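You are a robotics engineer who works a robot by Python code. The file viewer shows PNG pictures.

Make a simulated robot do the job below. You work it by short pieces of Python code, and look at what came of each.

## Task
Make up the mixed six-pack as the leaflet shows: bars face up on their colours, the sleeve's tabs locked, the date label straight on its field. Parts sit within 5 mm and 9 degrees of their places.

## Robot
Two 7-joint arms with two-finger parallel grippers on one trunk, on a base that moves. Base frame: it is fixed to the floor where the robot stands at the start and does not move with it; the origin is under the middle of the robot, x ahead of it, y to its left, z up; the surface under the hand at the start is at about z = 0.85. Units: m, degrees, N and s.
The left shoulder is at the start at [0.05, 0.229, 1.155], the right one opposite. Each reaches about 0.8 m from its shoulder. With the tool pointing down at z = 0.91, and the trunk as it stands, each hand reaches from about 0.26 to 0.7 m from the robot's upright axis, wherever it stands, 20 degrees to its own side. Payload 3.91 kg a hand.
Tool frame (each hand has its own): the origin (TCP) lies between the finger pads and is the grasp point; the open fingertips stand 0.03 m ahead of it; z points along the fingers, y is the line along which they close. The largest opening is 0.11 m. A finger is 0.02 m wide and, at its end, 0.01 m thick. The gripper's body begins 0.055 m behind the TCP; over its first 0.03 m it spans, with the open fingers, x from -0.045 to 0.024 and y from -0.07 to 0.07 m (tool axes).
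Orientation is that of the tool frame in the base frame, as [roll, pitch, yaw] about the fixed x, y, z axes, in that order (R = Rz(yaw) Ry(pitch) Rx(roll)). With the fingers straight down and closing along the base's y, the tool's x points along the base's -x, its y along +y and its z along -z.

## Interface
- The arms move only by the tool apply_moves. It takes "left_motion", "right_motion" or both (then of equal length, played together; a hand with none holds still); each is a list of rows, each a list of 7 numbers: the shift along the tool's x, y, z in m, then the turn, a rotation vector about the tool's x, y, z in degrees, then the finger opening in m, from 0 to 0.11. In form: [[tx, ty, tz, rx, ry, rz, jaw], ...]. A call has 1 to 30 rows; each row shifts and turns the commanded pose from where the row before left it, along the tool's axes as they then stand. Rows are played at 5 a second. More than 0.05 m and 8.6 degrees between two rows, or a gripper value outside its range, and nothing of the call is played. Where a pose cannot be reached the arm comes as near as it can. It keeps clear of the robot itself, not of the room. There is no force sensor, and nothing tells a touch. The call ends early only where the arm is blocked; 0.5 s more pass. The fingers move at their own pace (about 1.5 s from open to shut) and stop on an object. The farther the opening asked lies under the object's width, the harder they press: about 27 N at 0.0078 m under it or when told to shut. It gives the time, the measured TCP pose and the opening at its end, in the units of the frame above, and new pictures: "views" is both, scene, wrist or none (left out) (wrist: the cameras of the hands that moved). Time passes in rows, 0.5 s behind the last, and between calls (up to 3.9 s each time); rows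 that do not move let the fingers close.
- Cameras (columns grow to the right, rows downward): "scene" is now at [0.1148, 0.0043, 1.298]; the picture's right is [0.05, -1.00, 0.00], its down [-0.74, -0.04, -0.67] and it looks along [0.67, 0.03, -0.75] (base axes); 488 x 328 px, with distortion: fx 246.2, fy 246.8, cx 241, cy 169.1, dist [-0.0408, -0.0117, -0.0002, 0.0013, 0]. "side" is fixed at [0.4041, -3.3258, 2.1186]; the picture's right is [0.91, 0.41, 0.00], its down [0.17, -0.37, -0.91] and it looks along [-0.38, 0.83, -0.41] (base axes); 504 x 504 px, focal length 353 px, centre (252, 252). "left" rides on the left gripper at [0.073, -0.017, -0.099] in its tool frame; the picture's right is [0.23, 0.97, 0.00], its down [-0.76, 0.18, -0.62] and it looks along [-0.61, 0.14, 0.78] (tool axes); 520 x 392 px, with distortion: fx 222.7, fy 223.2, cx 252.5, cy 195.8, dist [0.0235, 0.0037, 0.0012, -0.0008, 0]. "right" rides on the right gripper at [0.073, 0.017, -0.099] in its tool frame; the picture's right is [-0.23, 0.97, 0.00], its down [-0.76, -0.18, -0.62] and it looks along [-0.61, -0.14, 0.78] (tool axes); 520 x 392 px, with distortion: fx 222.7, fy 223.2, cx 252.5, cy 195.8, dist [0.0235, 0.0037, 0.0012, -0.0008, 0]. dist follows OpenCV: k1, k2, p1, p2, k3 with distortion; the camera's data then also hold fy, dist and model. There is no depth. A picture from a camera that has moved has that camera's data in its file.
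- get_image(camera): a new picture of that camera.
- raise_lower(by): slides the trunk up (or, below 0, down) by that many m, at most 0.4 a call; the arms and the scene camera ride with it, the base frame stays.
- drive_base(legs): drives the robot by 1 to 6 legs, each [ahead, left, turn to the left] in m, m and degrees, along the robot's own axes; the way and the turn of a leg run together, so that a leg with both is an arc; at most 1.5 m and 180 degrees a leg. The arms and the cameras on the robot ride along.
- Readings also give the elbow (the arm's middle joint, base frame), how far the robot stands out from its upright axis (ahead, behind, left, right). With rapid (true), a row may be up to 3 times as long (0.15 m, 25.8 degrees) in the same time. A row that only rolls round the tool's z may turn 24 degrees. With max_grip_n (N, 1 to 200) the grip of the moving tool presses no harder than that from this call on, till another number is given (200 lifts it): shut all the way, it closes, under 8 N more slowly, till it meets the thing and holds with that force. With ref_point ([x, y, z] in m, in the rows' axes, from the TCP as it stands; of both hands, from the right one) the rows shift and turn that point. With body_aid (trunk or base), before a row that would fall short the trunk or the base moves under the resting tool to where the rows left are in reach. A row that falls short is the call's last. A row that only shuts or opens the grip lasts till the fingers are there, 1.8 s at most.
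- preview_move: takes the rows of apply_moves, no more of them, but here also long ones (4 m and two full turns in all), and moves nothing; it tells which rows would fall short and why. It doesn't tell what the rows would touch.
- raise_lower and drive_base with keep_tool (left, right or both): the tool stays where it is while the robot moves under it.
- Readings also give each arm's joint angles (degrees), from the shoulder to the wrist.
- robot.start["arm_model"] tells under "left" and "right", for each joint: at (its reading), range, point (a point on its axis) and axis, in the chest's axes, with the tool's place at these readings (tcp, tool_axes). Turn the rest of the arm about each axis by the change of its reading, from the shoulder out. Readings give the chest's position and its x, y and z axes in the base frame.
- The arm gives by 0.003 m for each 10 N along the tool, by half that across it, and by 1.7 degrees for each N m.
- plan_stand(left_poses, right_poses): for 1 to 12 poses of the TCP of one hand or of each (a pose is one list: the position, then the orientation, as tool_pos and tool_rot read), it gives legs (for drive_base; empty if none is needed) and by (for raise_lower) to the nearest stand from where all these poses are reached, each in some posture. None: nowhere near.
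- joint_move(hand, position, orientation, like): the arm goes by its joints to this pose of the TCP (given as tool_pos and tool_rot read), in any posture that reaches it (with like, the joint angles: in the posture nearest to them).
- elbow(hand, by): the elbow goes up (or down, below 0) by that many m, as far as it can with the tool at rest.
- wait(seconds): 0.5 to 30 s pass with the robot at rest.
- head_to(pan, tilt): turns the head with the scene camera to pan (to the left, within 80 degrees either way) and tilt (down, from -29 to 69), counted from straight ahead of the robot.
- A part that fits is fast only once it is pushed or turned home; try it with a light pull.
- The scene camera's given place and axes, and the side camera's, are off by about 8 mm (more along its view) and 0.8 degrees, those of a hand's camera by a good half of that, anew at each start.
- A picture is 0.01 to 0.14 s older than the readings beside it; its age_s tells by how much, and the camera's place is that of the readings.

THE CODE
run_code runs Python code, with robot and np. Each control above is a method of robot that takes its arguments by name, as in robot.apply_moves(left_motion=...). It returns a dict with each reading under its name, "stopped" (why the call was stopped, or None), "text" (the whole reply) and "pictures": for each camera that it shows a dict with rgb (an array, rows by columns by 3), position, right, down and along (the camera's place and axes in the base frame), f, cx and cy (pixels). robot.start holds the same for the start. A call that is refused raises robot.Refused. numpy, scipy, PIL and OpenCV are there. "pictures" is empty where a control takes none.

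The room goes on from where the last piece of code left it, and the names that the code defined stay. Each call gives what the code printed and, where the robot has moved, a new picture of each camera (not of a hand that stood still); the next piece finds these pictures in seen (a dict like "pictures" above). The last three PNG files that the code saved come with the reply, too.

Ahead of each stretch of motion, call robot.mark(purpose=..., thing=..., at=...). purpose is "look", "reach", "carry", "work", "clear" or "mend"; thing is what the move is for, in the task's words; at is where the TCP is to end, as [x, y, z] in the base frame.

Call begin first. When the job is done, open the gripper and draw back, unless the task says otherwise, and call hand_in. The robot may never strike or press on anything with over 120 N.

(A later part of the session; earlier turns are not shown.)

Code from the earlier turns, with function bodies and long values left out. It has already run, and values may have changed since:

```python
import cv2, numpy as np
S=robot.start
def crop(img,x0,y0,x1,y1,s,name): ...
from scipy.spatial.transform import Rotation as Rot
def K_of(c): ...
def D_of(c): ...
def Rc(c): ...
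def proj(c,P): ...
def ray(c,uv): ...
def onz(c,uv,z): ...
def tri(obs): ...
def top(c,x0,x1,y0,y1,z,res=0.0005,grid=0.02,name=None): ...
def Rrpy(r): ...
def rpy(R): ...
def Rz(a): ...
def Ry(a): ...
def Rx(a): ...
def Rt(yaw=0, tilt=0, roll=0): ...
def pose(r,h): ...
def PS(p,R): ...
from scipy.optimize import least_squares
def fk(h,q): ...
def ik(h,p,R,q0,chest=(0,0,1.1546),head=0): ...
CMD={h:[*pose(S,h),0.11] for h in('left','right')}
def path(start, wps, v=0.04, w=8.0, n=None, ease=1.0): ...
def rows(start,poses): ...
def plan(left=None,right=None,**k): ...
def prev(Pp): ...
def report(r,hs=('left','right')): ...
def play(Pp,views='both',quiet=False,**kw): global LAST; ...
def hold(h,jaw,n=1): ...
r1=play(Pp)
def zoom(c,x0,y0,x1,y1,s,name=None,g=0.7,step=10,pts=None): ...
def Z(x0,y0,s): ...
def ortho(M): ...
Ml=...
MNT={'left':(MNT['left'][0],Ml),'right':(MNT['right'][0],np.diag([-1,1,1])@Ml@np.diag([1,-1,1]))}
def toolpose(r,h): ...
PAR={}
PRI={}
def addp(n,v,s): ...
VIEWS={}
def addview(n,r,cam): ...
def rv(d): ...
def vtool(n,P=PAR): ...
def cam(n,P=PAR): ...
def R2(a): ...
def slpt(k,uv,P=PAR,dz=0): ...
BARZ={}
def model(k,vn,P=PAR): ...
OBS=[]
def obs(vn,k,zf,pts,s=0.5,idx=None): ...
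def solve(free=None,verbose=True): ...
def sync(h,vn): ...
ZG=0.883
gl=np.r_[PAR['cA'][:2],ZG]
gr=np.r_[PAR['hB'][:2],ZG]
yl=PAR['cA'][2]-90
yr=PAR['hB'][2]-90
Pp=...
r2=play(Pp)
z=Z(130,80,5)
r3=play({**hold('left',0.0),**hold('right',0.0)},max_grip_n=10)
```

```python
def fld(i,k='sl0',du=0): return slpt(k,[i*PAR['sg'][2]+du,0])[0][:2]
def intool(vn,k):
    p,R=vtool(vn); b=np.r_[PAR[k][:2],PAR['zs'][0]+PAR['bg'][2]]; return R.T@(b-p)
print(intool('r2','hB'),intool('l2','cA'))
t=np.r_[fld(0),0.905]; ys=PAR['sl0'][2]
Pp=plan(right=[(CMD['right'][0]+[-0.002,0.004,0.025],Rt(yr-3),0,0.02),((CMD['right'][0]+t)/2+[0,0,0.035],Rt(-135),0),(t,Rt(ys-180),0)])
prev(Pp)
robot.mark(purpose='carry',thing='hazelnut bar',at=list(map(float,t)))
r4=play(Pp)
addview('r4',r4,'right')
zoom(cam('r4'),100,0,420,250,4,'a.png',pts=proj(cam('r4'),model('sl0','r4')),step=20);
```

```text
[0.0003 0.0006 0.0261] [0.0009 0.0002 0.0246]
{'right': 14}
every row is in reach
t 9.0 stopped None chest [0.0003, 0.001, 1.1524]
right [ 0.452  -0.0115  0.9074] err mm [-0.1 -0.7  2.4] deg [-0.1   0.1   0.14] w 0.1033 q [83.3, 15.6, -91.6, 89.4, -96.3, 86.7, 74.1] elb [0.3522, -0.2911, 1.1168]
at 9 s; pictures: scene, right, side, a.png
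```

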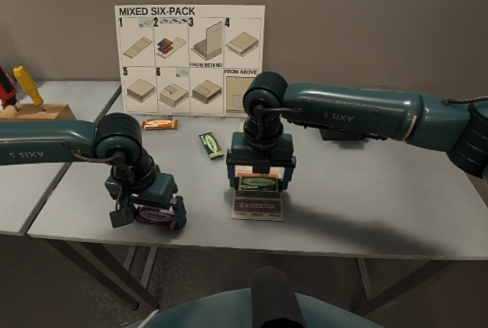

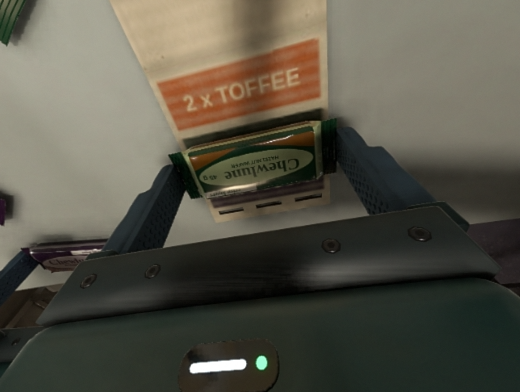

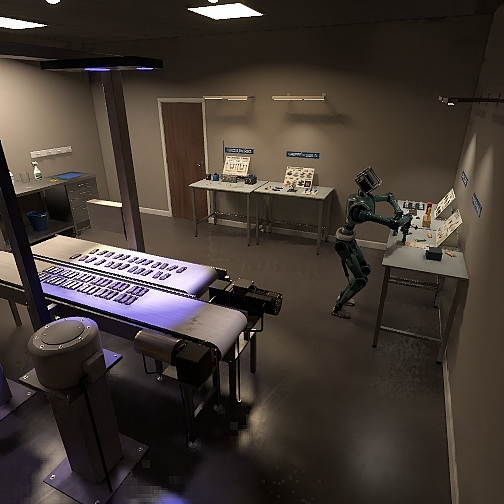

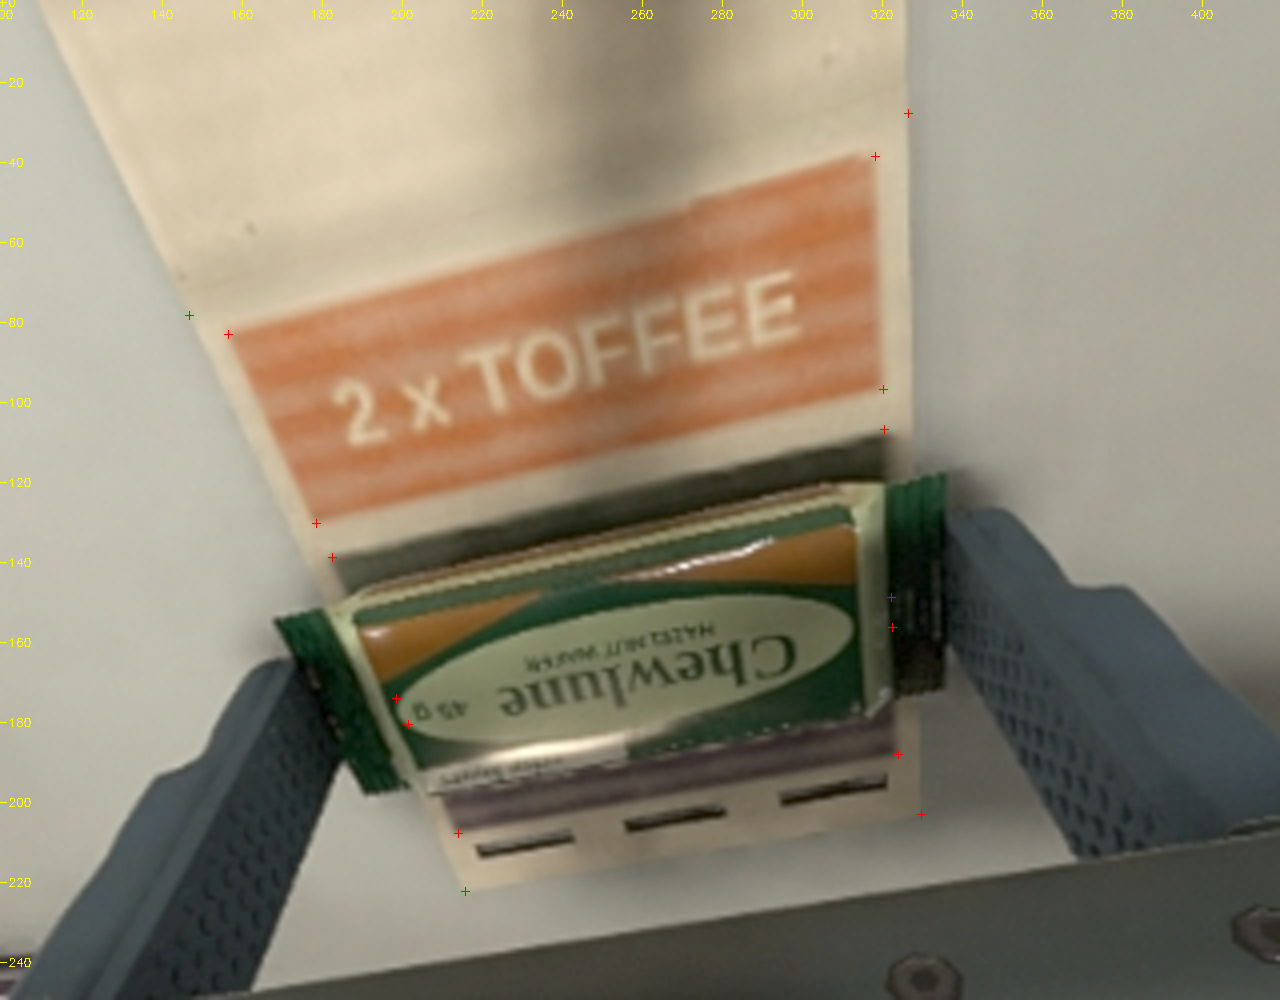

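```python
z=Z(100,0,4); obs('r4','sl0',z,[(228,332),(874,151),(314,524),(882,389),(330,558),(884,431),(466,891),(920,813),(456,831),(897,756)],idx=[11,10,9,8,7,6,13,12,1,0],s=0.6)
solve(verbose=False); print(PAR['sl0'],PAR['zs'],PAR['m_right'],PAR['v_r4'])
sync('right','r4')
it=intool('r2','hB'); R=Rt(PAR['sl0'][2]-180); t=np.r_[fld(0)-(R@[it[0],0,0])[:2],vtool('r2')[0][2]+0.0022]
robot.mark(purpose='carry',thing='hazelnut bar',at=list(map(float,t)))
play(plan(right=[(t,R,0,0.008)]),views='none')
r5=play(hold('right',0.11))
addview('r5',r5,'right')
zoom(cam('r5'),100,0,420,250,4,'a.png',pts=proj(cam('r5'),model('sl0','r5')),step=20);
```

```text
chi2 91.05588965375611 n 252
[ 0.4521 -0.0108 -0.1368] [0.8516] [-0.0006  0.0016 -0.0001 -0.0767  0.2789  0.0079] [-0.0001 -0.0001 -0.0001  0.0049  0.0101  0.0021]
right sync mm [ 0.2 -0.6  2.4] [-0.12  0.17  0.07]
t 10.0 stopped None chest [0.0001, 0.0009, 1.1524]
right [ 0.4524 -0.0101  0.887 ] err mm [0.6 0.7 2. ] deg [0.4  0.1  0.04] w 0.1033 q [81.4, 15.4, -92.7, 88.6, -98.0, 84.5, 73.9] elb [0.3519, -0.2921, 1.1075]
t 10.6 stopped None chest [0.0003, 0.0009, 1.1523]
right [ 0.4519 -0.0108  0.8842] err mm [ 0.1 -0.  -0.8] deg [0.2  0.1  0.04] w 0.1096 q [81.2, 15.4, -92.8, 88.6, -98.2, 84.5, 73.9] elb [0.3488, -0.2918, 1.1075]
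at 11 s; pictures: scene, right, side, a.png
```

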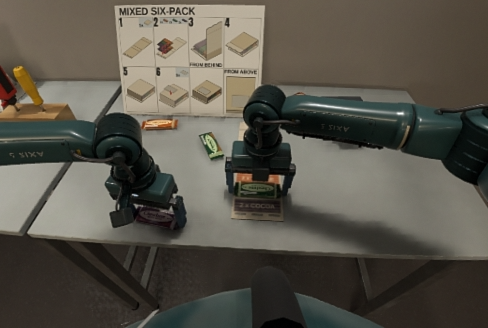

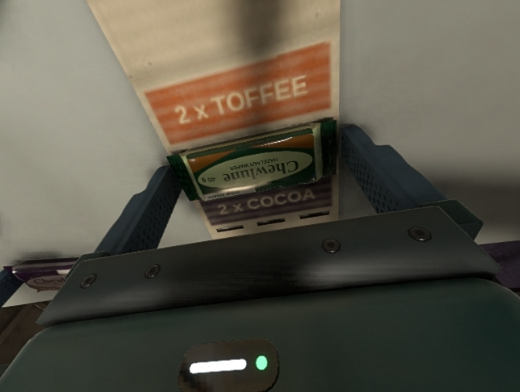

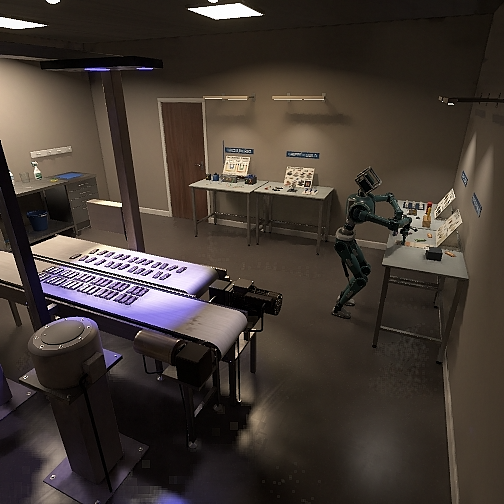

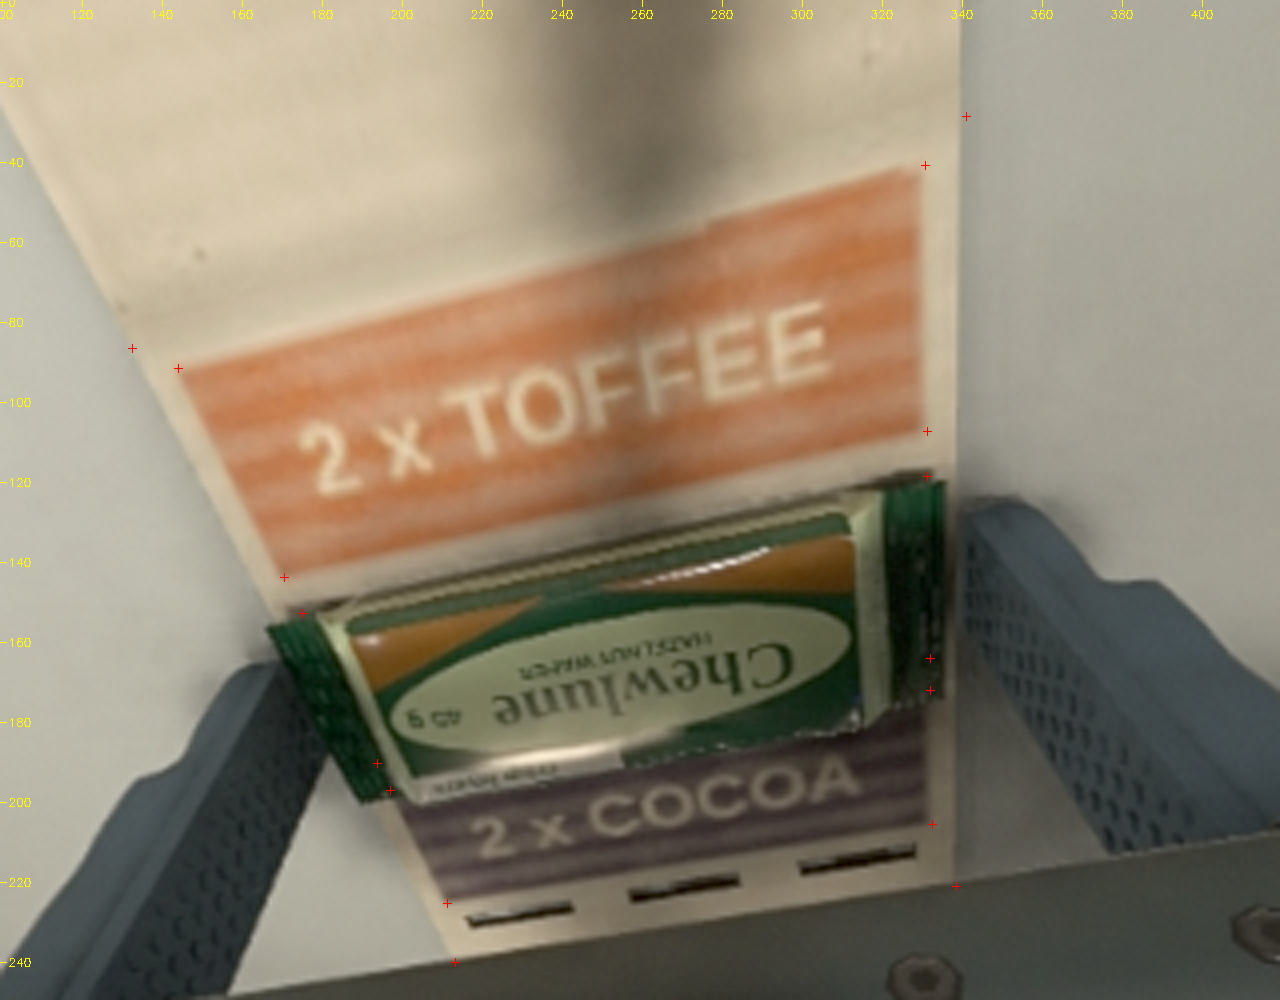

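```python
z=Z(100,0,4); obs('r5','sl0',z,[(178,367),(921,163),(283,579),(925,432),(446,901),(930,824)],idx=[11,10,9,8,1,0],s=0.6)
addp('H1',[*fld(0),90,0.002],[.01,.01,10,.0004]); obs('r5','H1',z,[(264,627),(361,803),(946,481),(944,699)])
solve(verbose=False)
def rel(k,s='sl0'): return ((R2(-PAR[s][2])@(PAR[k][:2]-PAR[s][:2]))*1000).round(1),round((PAR[k][2]-PAR[s][2])%180-90,1)
print(rel('H1'),PAR['H1'])
def touv(c,pts,s='sl0',dz=0):
    q=onz(c,pts,PAR['zs'][0]+dz)[:,:2]-PAR[s][:2]; return (q@R2(PAR[s][2])*1000).round(1)
print(touv(cam('r5'),[z(465,916),z(572,901),z(574,912),z(470,928),z(630,889),z(738,872),z(740,884),z(632,902),z(800,862),z(915,844),z(915,856),z(801,876)]))
print(touv(cam('r1'),[Z(10,0,6)(*p) for p in[(146,136),(181,128),(347,375),(317,386)]]))
t=np.r_[fld(-1,du=-0.003),0.908]; ys=PAR['sl0'][2]
pl=CMD['left'][0]; pr=CMD['right'][0]
Pp=plan(left=[(pl+[0,0,0.022],Rt(yl),0,0.012),((pl+t)/2+[0,0,0.035],Rt(yl/2),0),(t,Rt(ys),0)],
        right=[(pr+[0,0,0.03],Rt(ys-180),0.11,0.018),([0.455,-0.12,0.96],Rt(-170),0.11),([0.46,-0.24,0.99],Rt(-150),0.11)])
prev(Pp)
robot.mark(purpose='carry',thing='cocoa bar',at=list(map(float,t)))
r6=play(Pp)
addview('l6',r6,'left')
zoom(cam('l6'),100,0,420,250,4,'a.png',pts=proj(cam('l6'),np.r_[model('sl0','l6'),model('H1','l6')]),step=20);
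```

```text
chi2 100.74438366527208 n 272
(array([-0.4,  0.9]), np.float64(-0.3)) [ 0.4518 -0.0098 89.5623  0.0025]
[[-59.   47.7]
 [-59.7  24. ]
 [-63.   24.4]
 [-62.8  47.9]
 [-58.9  11.2]
 [-59.  -11.6]
 [-62.5 -11.5]
 [-62.8  11.6]
 [-59.  -24.3]
 [-59.1 -47.2]
 [-62.4 -47.1]
 [-63.  -24.1]]
[[-63.1 -23.8]
 [-58.8 -24. ]
 [-59.1 -47.5]
 [-63.5 -47.8]]
{'left': 9, 'right': 9}
every row is in reach
t 12.9 stopped None chest [-0.0, 0.0003, 1.1555]
left [ 0.4127 -0.0116  0.9082] err mm [ 1.9 -1.   0.2] deg [-0.2   0.2   0.04] w 0.1031 q [89.1, 13.3, -99.1, 95.9, -91.6, 80.6, -97.4] elb [0.3557, 0.2799, 1.1499]
right [ 0.4607 -0.2405  0.9869] err mm [ 0.7 -0.5 -3.1] deg [0.45 0.03 0.1 ] w 0.1096 q [89.7, 52.1, -85.6, 103.0, -89.0, 93.7, 20.9] elb [0.2561, -0.4642, 1.1572]
at 13 s; pictures: scene, right, left, side, a.png
```

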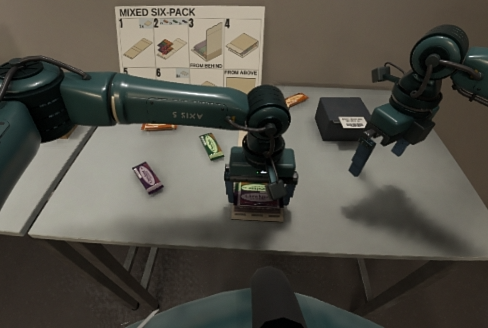

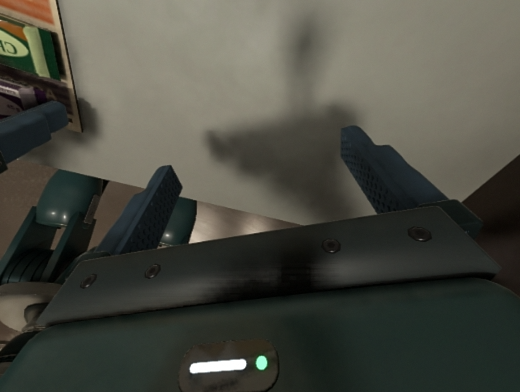

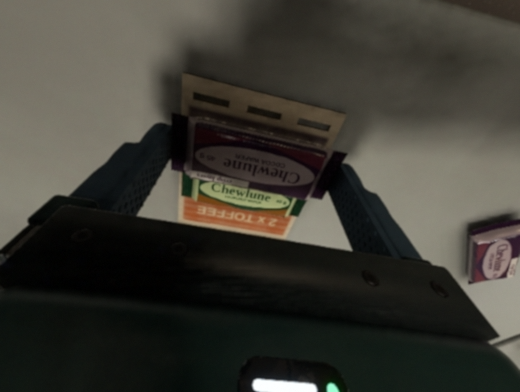

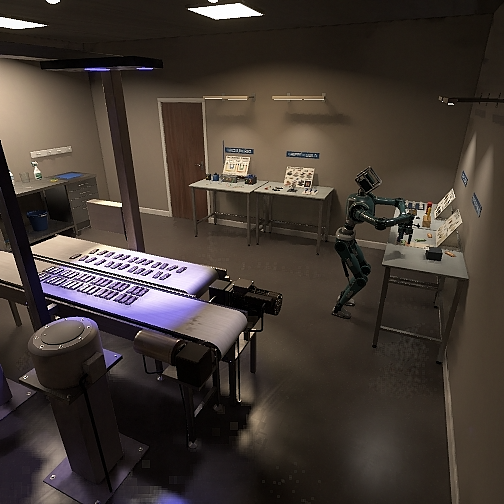

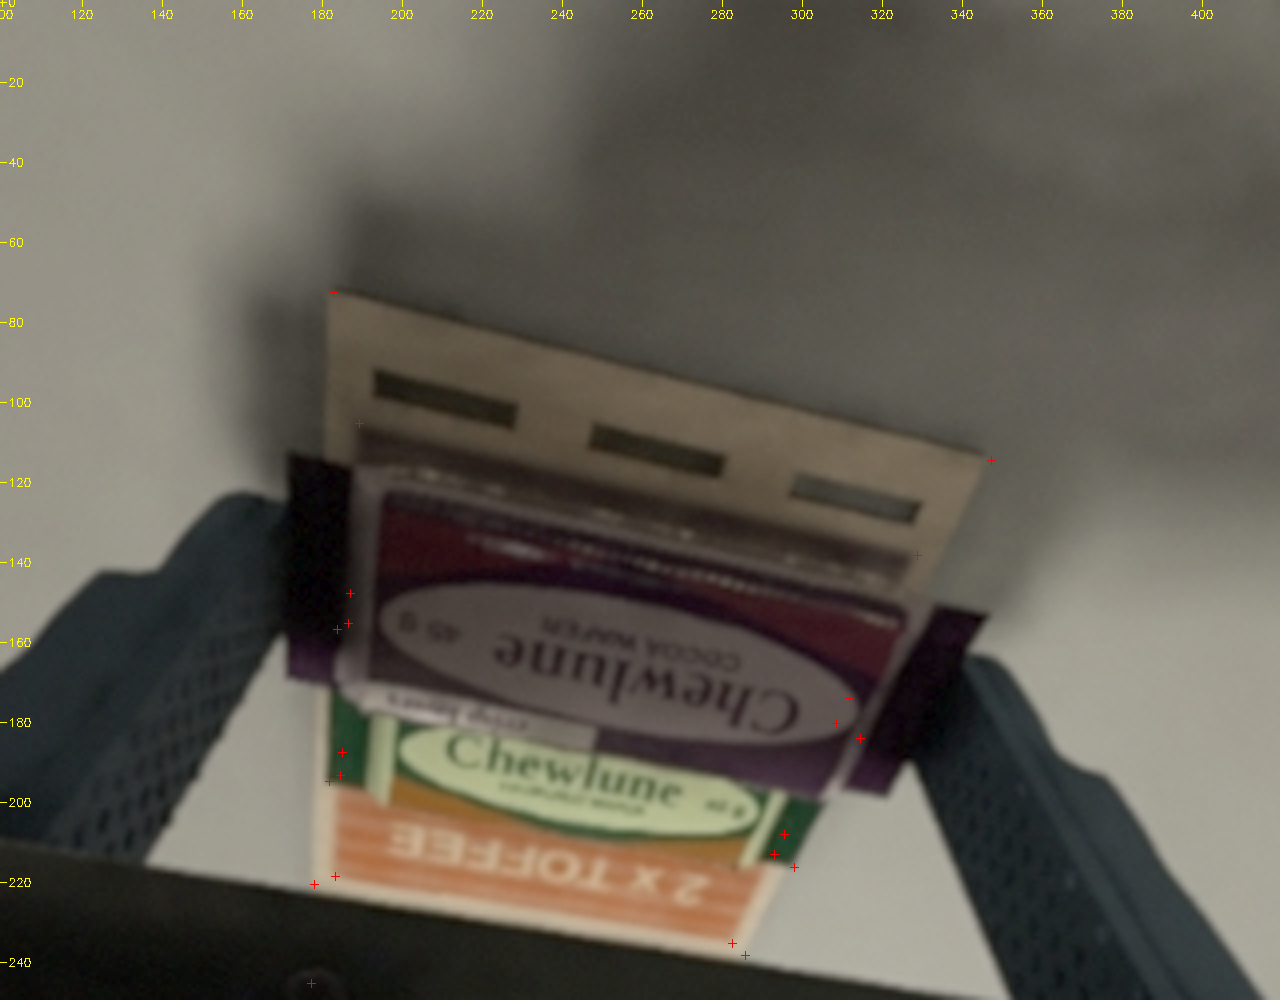

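```python
z=Z(100,0,4); obs('l6','sl0',z,[(329,292),(987,457),(358,425),(916,556),(334,878),(731,945)],idx=[12,13,0,1,10,11],s=0.7)
solve(verbose=False); print(PAR['sl0'],PAR['v_l6'])
def held(vn,uv,z0=0.026):
    c=cam(vn); p,R=vtool(vn); L,W,_=PAR['bg']
    def m(x): return p+(np.array([[a*W,b*L,0] for a in(-1,1) for b in(-1,1)])@Rz(x[3]).T+x[:3])@R.T
    x0=np.array([0,0,z0,0.]); uv=np.array(uv); idx=[np.argmin(np.linalg.norm(proj(c,m(x0))-u,axis=1)) for u in uv]
    s=least_squares(lambda x:(proj(c,m(x))[idx]-uv).ravel(),x0); print('held',s.x,s.fun.round(1)); return s.x
hb=held('l6',[z(*p) for p in[(288,452),(286,678),(989,615),(889,797)]])
held('r4',[z(*p) for p in[(274,619),(366,796),(947,474),(944,691)]])
def sync(h,vn,a=0.6):
    p,R=vtool(vn); d=p-CMD[h][0]; w=Rot.from_matrix(R@CMD[h][1].T).as_rotvec(); print(h,'off mm',(d*1000).round(1),np.degrees(w).round(2))
    CMD[h]=[CMD[h][0]+a*d,Rot.from_rotvec(a*w).as_matrix()@CMD[h][1],CMD[h][2]]
sync('left','l6')
ZF=PAR['zs'][0]+0.0074   # fin height of a bar in the first layer
R=Rt(PAR['sl0'][2]); t=np.r_[fld(-1,du=-0.0002),ZF]-R@[hb[0],hb[1],hb[2]]; print(t,CMD['left'][0])
robot.mark(purpose='carry',thing='cocoa bar',at=list(map(float,t)))
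play(plan(left=[(t+[-0.0025,0,0.006],R,0,0.009),(t,R,0,0.005)]),views='none')
r7=play(hold('left',0.11))
addview('l7',r7,'left')
zoom(cam('l7'),100,0,420,250,4,'a.png',pts=proj(cam('l7'),np.r_[model('sl0','l7'),model('H1','l7')]),step=20);
```

```text
chi2 104.68388896863259 n 284
[ 0.4522 -0.0108 -0.1106] [-0.0001  0.0002 -0.0001  0.0078  0.0131 -0.0183]
held [0.0008 0.0003 0.0245 0.2785] [ 0.  -0.2  0.1  0.3  0.3 -0.2 -0.6  0.1]
held [-0.0001 -0.      0.0266  0.4001] [ 0.  -0.  -0.1 -0.  -0.1  0.1  0.2 -0.1]
left off mm [ 0.8 -0.9  0.1] [-0.22  0.23 -0.01]
[ 0.4144 -0.011   0.8834] [ 0.4113 -0.0112  0.9081]
t 14.2 stopped None chest [-0.0, 0.0002, 1.1555]
left [ 0.4153 -0.0103  0.8845] err mm [0.9 0.7 1.1] deg [-0.3   0.3  -0.09] w 0.1031 q [86.8, 12.9, -100.8, 94.4, -93.8, 78.6, -98.0] elb [0.3552, 0.2798, 1.1326]
t 14.8 stopped None chest [-0.0, 0.0002, 1.1555]
left [ 0.4154 -0.0103  0.8845] err mm [1.  0.7 1.1] deg [-0.3   0.3  -0.09] w 0.1101 q [86.8, 12.9, -100.8, 94.4, -93.8, 78.5, -98.0] elb [0.3552, 0.2798, 1.1326]
at 15 s; pictures: scene, left, side, a.png
```

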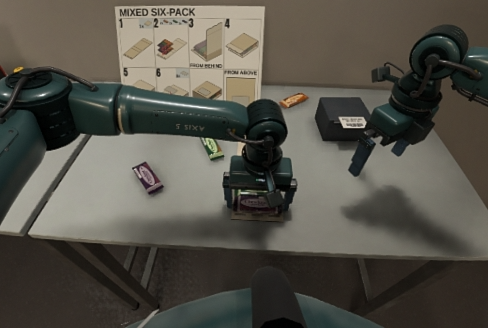

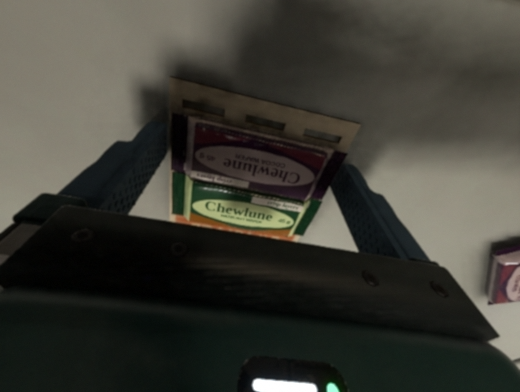

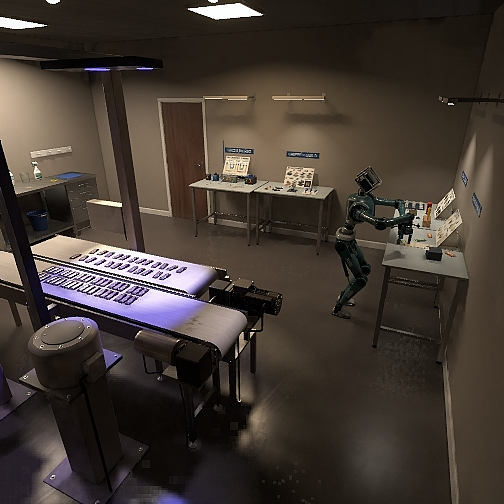

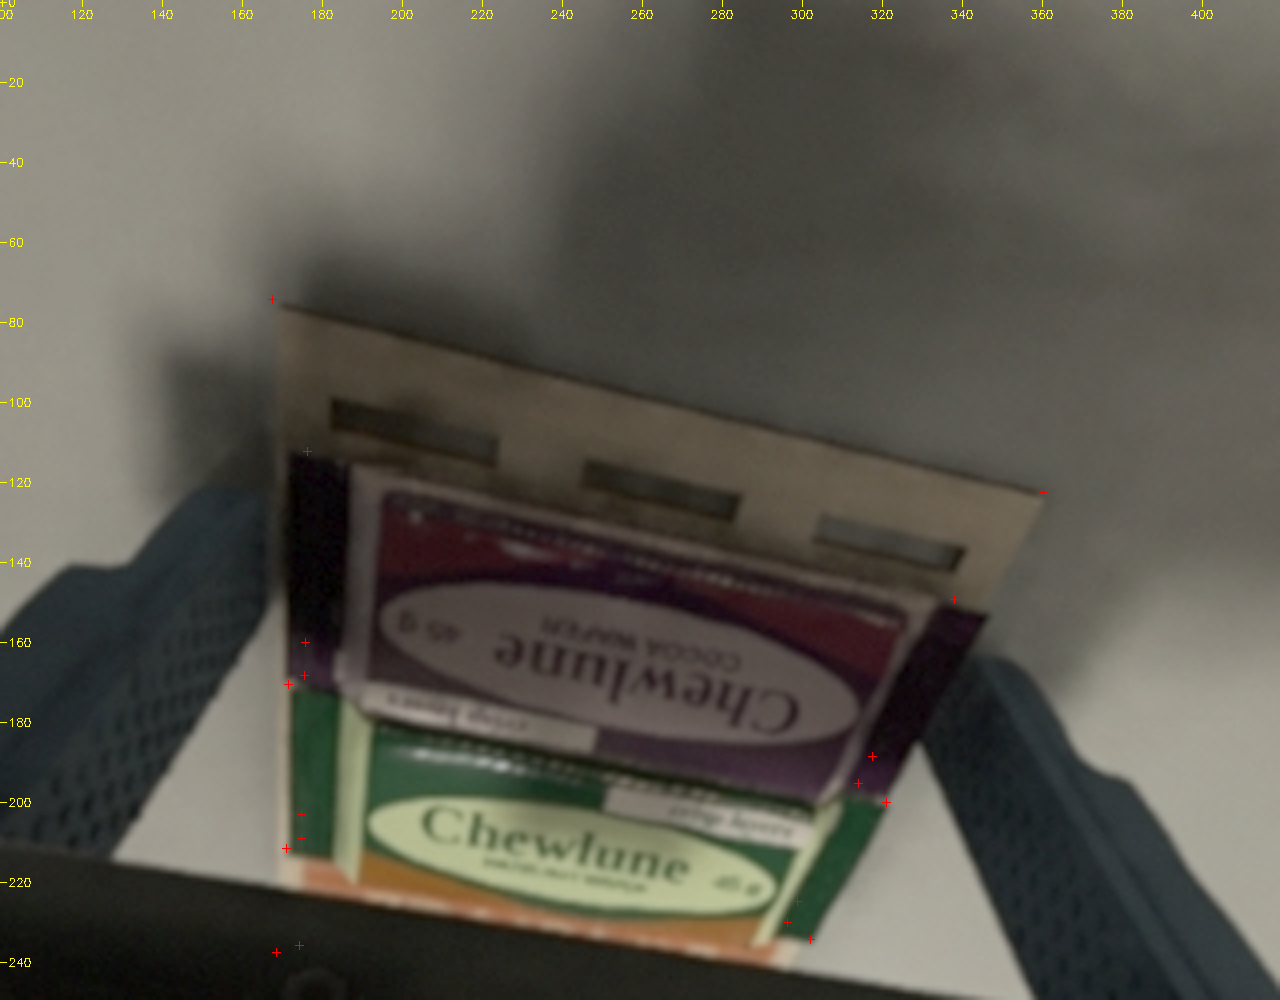

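```python
z=Z(100,0,4); obs('l7','sl0',z,[(279,305),(1046,496)],idx=[12,13],s=0.7)
addp('C1',[*fld(-1),90,0.0025],[.01,.01,10,.0004]); obs('l7','C1',z,[(288,452),(286,680),(990,616),(889,798)],idx=[2,3,0,1][:4] if False else None); obs('l7','H1',z,[(289,854),(809,941)])
solve(verbose=False); print(rel('C1'),rel('H1'),PAR['C1'],PAR['H1'],PAR['zs'],PAR['bg'])
print(tri([(cam('l1'),Z(180,60,6)(407,453)),(cam('l2'),Z(130,80,5)(598,509)),(cam('r0'),Z(410,15,8)(427,337))]))
print(tri([(cam('r5'),z(620,751)),(cam('l7'),z(609,787))]))
print(tri([(cam('r5'),z(851,637)),(cam('l7'),z(368,822))]))
print(tri([(cam('r5'),z(391,717)),(cam('l7'),z(776,890))]))
b=PAR['hA']; t=np.r_[b[:2],0.93]; pl=CMD['left'][0]
Pp=plan(left=[(pl+[0,0,0.03],Rt(0),0.11,0.018),((pl+t)/2+[0,0,0.05],Rt(58),0.11),(t,Rt(b[2]+90),0.11)])
prev(Pp)
robot.mark(purpose='reach',thing='second hazelnut bar',at=list(map(float,t)))
r8=play(Pp)
addview('l8',r8,'left')
zoom(cam('l8'),100,0,420,250,4,'a.png',pts=proj(cam('l8'),np.r_[model('sl0','l8'),model('hA','l8')]),step=20);
```

```text
chi2 110.2780437464488 n 300
(array([-38.8,   0.3]), np.float64(-0.2)) (array([-0.2,  0.8]), np.float64(-0.3)) [ 0.4135 -0.0103 89.6809  0.0026] [ 0.4521 -0.0098 89.6281  0.0025] [0.8517] [0.0516 0.0184 0.0057]
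(array([0.3796, 0.1959, 0.8643]), [array([0. , 0.3]), array([0.1, 0.4]), array([-0.1, -0.3])])
(array([ 0.4378, -0.0076,  0.864 ]), [array([ 0.2, -0. ]), array([0.2, 0. ])])
(array([ 0.4526, -0.0463,  0.8668]), [array([ 0.3, -0. ]), array([0.3, 0. ])])
(array([0.4535, 0.0272, 0.865 ]), [array([-0.3,  0.2]), array([-0.3, -0.1])])
{'left': 18}
every row is in reach
t 18.8 stopped None chest [-0.0, -0.0004, 1.1535]
left [0.595  0.1157 0.9305] err mm [0.1 0.1 0.5] deg [-0.18  0.13 -0.06] w 0.1101 q [90.3, 15.5, -98.2, 55.6, -84.9, 83.5, -23.8] elb [0.3554, 0.291, 1.1555]
at 19 s; pictures: scene, left, side, a.png
```

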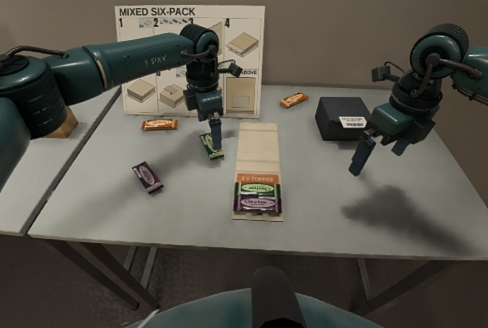

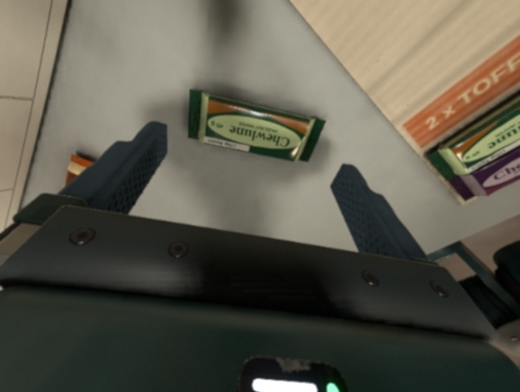

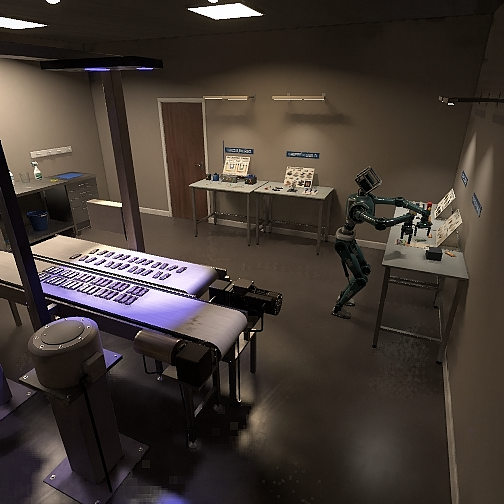

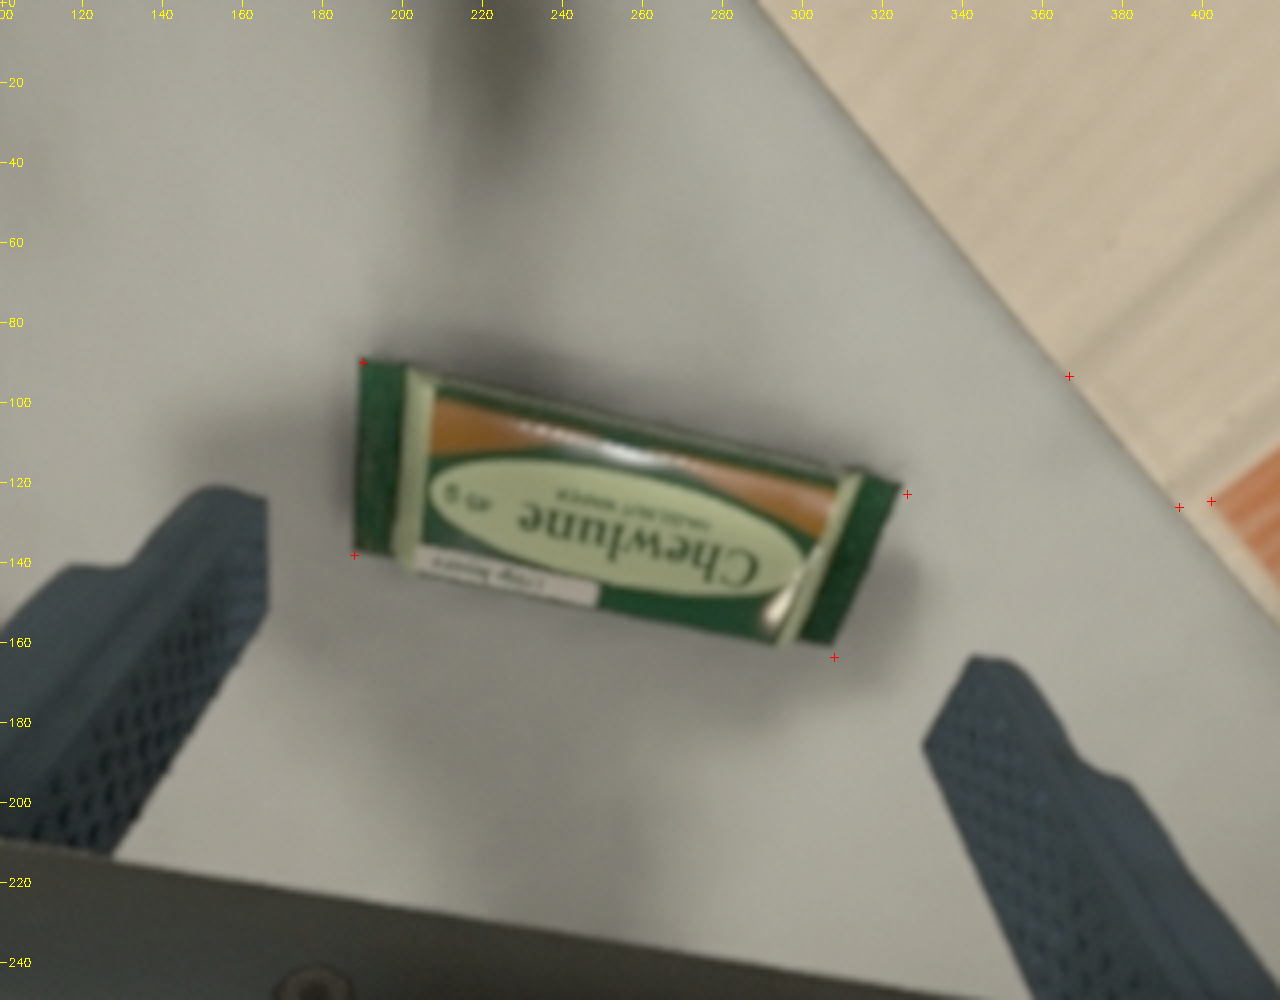

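```python
z=Z(100,0,4); obs('l8','hA',z,[(360,358),(354,552),(903,484),(830,645)]); obs('l8','sl0',z,[(1208,503)],idx=[11],s=0.8)
solve(free=['hA','v_l8'])
sync('left','l8')
def grab(h,k,yaw,thing,tilt=0,views='wrist'):
    R=Rt(yaw,tilt); g=np.r_[PAR[k][:2],PAR['zs'][0]+PAR['bg'][2]]-R@[0,0,0.0258]
    robot.mark(purpose='reach',thing=thing,at=list(map(float,g)))
    play(plan(**{h:[(g+[0,0,0.02],R,0.11,0.022),(g,R,0.11,0.012)]}),views='none')
    return play(hold(h,0.0),views=views,max_grip_n=10)
r9=grab('left','hA',PAR['hA'][2]+90,'second hazelnut bar')
assert 0.101<r9['left_width']<0.105
ZF2=PAR['zs'][0]+0.0238
t=np.r_[fld(0,du=0.002),ZF2+0.026+0.02]; pl=CMD['left'][0]; ys=PAR['sl0'][2]
Pp=plan(left=[(pl+[-0.002,-0.002,0.028],Rt(PAR['hA'][2]+93),0,0.02),((pl+t)/2+[0,0,0.035],Rt(148),0),(t,Rt(ys+180),0)])
prev(Pp)
robot.mark(purpose='carry',thing='second hazelnut bar',at=list(map(float,t)))
r10=play(Pp)
addview('l10',r10,'left')
zoom(cam('l10'),100,0,420,250,4,'a.png',pts=proj(cam('l10'),np.r_[model('sl0','l10'),model('H1','l10')]),step=20);
```

```text
res l8 sl0 [11] [[-0.1, -1.4]]
chi2 20.72347212706361 n 22
hA [ 0.5956  0.1154 27.0494] +- [0.0004 0.0003 0.2071]
left off mm [-0.4  0.7  0.4] [-0.13  0.21 -0.  ]
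t 19.8 stopped None chest [-0.0001, -0.0004, 1.1535]
left [0.5951 0.1143 0.8815] err mm [-0.5 -1.1 -1.7] deg [-0.14  0.27 -0.25] w 0.1101 q [85.7, 14.2, -99.4, 53.2, -86.8, 79.2, -24.2] elb [0.3542, 0.2853, 1.1286]
t 21.1 stopped None chest [-0.0001, -0.0004, 1.1535]
left [0.5951 0.1144 0.8815] err mm [-0.5 -1.  -1.7] deg [-0.09  0.18 -0.25] w 0.1031 q [85.7, 14.3, -99.4, 53.2, -86.8, 79.1, -24.2] elb [0.3542, 0.2853, 1.1286]
{'left': 10}
every row is in reach
t 24.1 stopped None chest [-0.0012, -0.0004, 1.1561]
left [ 0.4542 -0.01    0.9221] err mm [-0.1  0.7  0.6] deg [-0.   -0.1   0.11] w 0.1031 q [92.2, 11.2, -100.8, 86.6, -87.2, 79.7, 74.9] elb [0.3582, 0.2705, 1.1627]
at 24 s; pictures: scene, left, side, a.png
```

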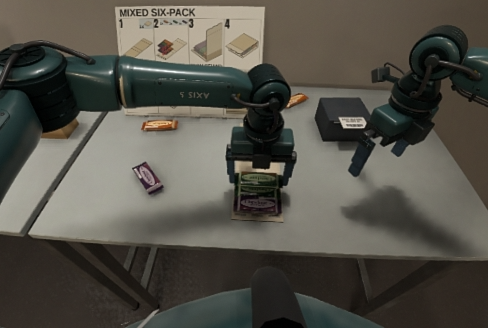

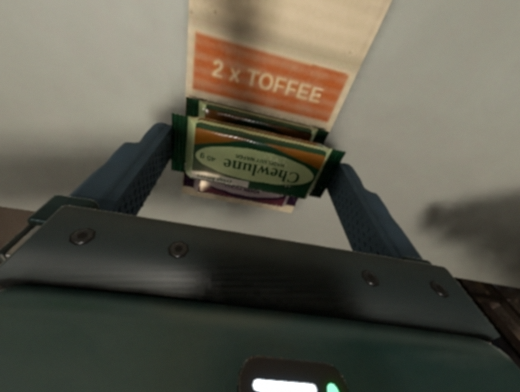

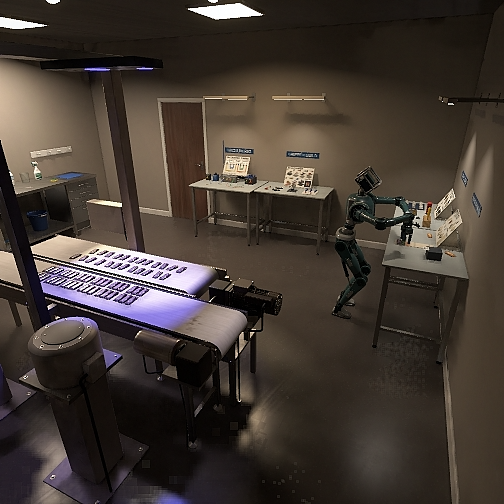

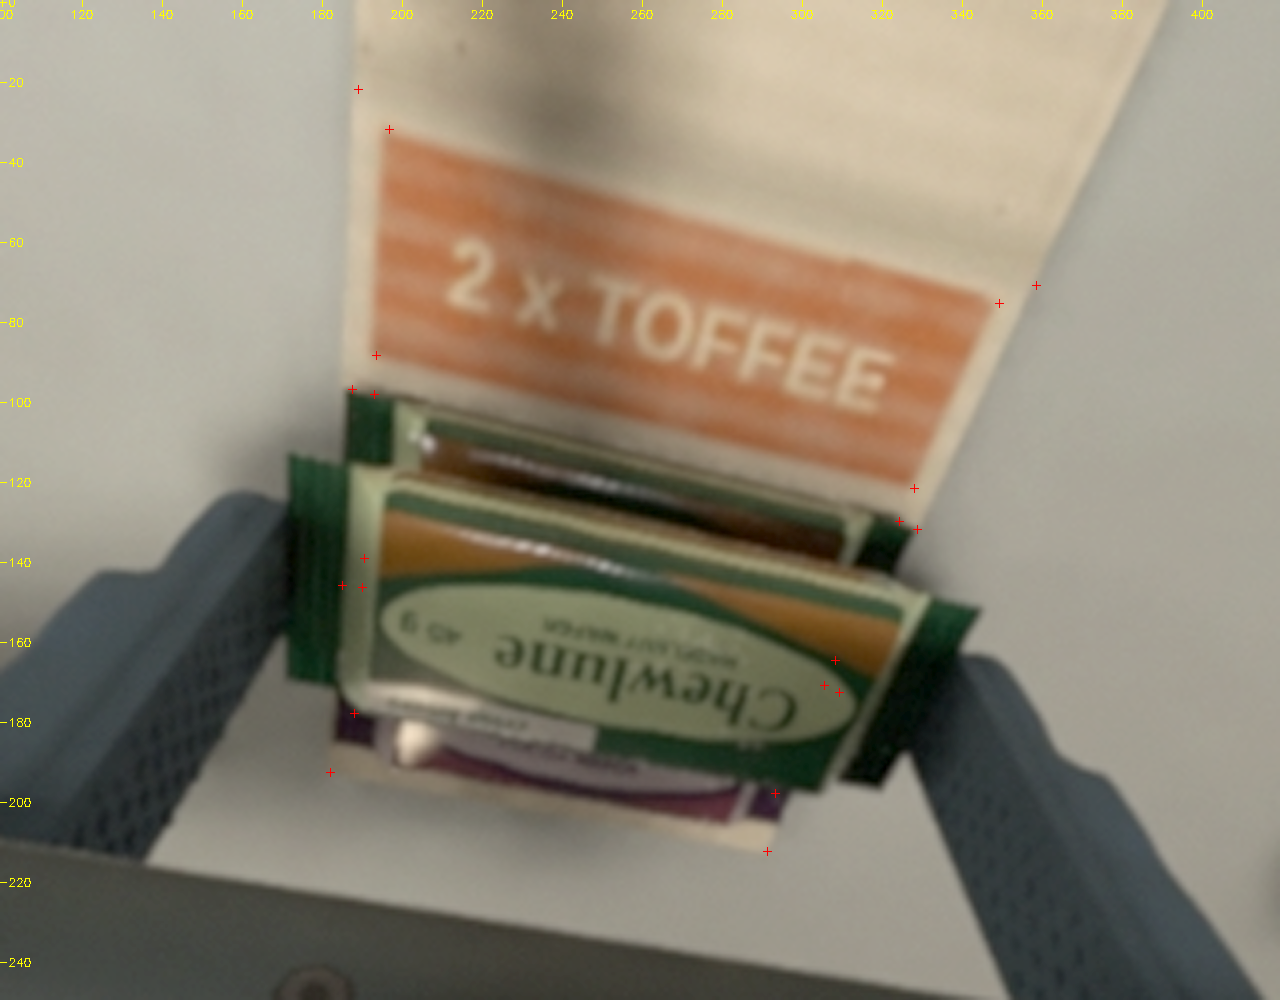

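```python
z=Z(100,0,4); obs('l10','sl0',z,[(384,127),(995,299),(372,357),(910,489),(329,772),(766,852)],idx=[11,10,9,8,13,12],s=0.7); obs('l10','H1',z,[(347,390),(912,531)]); obs('l10','C1',z,[(333,742),(781,822)])
solve(verbose=False); print(PAR['sl0'],PAR['m_left'],PAR['v_l10'],rel('H1'),rel('C1'))
hb=held('l10',[z(*p) for p in[(288,454),(286,678),(982,608),(882,789)]])
sync('left','l10')
def put(h,i,zf,yaw,hb,thing,du=0,side=0,tilt=0,views='wrist'):
    R=Rt(yaw,tilt); t=np.r_[fld(i,du=du),zf]-R@hb[:3]
    robot.mark(purpose='carry',thing=thing,at=list(map(float,t)))
    play(plan(**{h:[(t+[side,0,0.006],R,0,0.009),(t,R,0,0.005)]}),views='none')
    return play(hold(h,0.11),views=views)
r11=put('left',0,ZF2,PAR['sl0'][2]+180,hb,'second hazelnut bar',du=0.0002)
addview('l11',r11,'left')
zoom(cam('l11'),100,0,420,250,4,'a.png',pts=proj(cam('l11'),np.r_[model('sl0','l11'),model('H1','l11')]),step=20)
b=PAR['cB']; t=np.r_[b[:2],0.925]; pl=CMD['left'][0]
Pp=plan(left=[(pl+[0,0,0.028],Rt(180),0.11,0.018),((pl+t)/2+[0,0,0.035],Rt(156),0.11),(t,Rt(b[2]+90),0.11)])
prev(Pp)
robot.mark(purpose='reach',thing='second cocoa bar',at=list(map(float,t)))
r12=play(Pp)
addview('l12',r12,'left')
zoom(cam('l12'),100,0,420,250,4,'b.png',pts=proj(cam('l12'),np.r_[model('cB','l12')]),step=20);
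```

```text
chi2 137.5317556629849 n 330
[ 0.4522 -0.0106 -0.0884] [-0.0012  0.0013  0.0036  0.4739  0.2888  0.2697] [ 0.     -0.0005 -0.0003 -0.0201 -0.0003 -0.0393] (array([-0.4,  0.9]), np.float64(-0.3)) (array([-38.5,   0.2]), np.float64(-0.1))
held [ 0.0003 -0.0002  0.0263 -0.2791] [-0.3 -0.2  0.4  0.  -0.1 -0.1  0.   0.3]
left off mm [-0.6  0.5 -0. ] [ 0.04 -0.06  0.07]
t 25.3 stopped None chest [-0.0012, -0.0004, 1.1561]
left [ 0.4528 -0.0111  0.9023] err mm [ 0.7 -0.3  0.5] deg [-0.    0.    0.09] w 0.1031 q [90.3, 10.8, -102.1, 86.1, -88.9, 78.0, 75.2] elb [0.3604, 0.2665, 1.155]
t 25.9 stopped None chest [-0.0012, -0.0004, 1.1561]
left [ 0.4528 -0.0111  0.9023] err mm [ 0.7 -0.3  0.5] deg [-0.    0.    0.09] w 0.11 q [90.3, 10.8, -102.1, 86.1, -88.9, 78.0, 75.2] elb [0.3604, 0.2665, 1.155]
{'left': 10}
every row is in reach
t 28.4 stopped None chest [-0.0011, -0.0005, 1.1557]
left [0.4818 0.2541 0.9243] err mm [ 4.   0.1 -0.7] deg [-0.07 -0.07 -0.06] w 0.11 q [93.3, 50.2, -102.0, 97.0, -89.0, 80.4, -2.1] elb [0.2619, 0.4543, 1.1647]
at 28 s; pictures: scene, left, side, a.png, b.png
```

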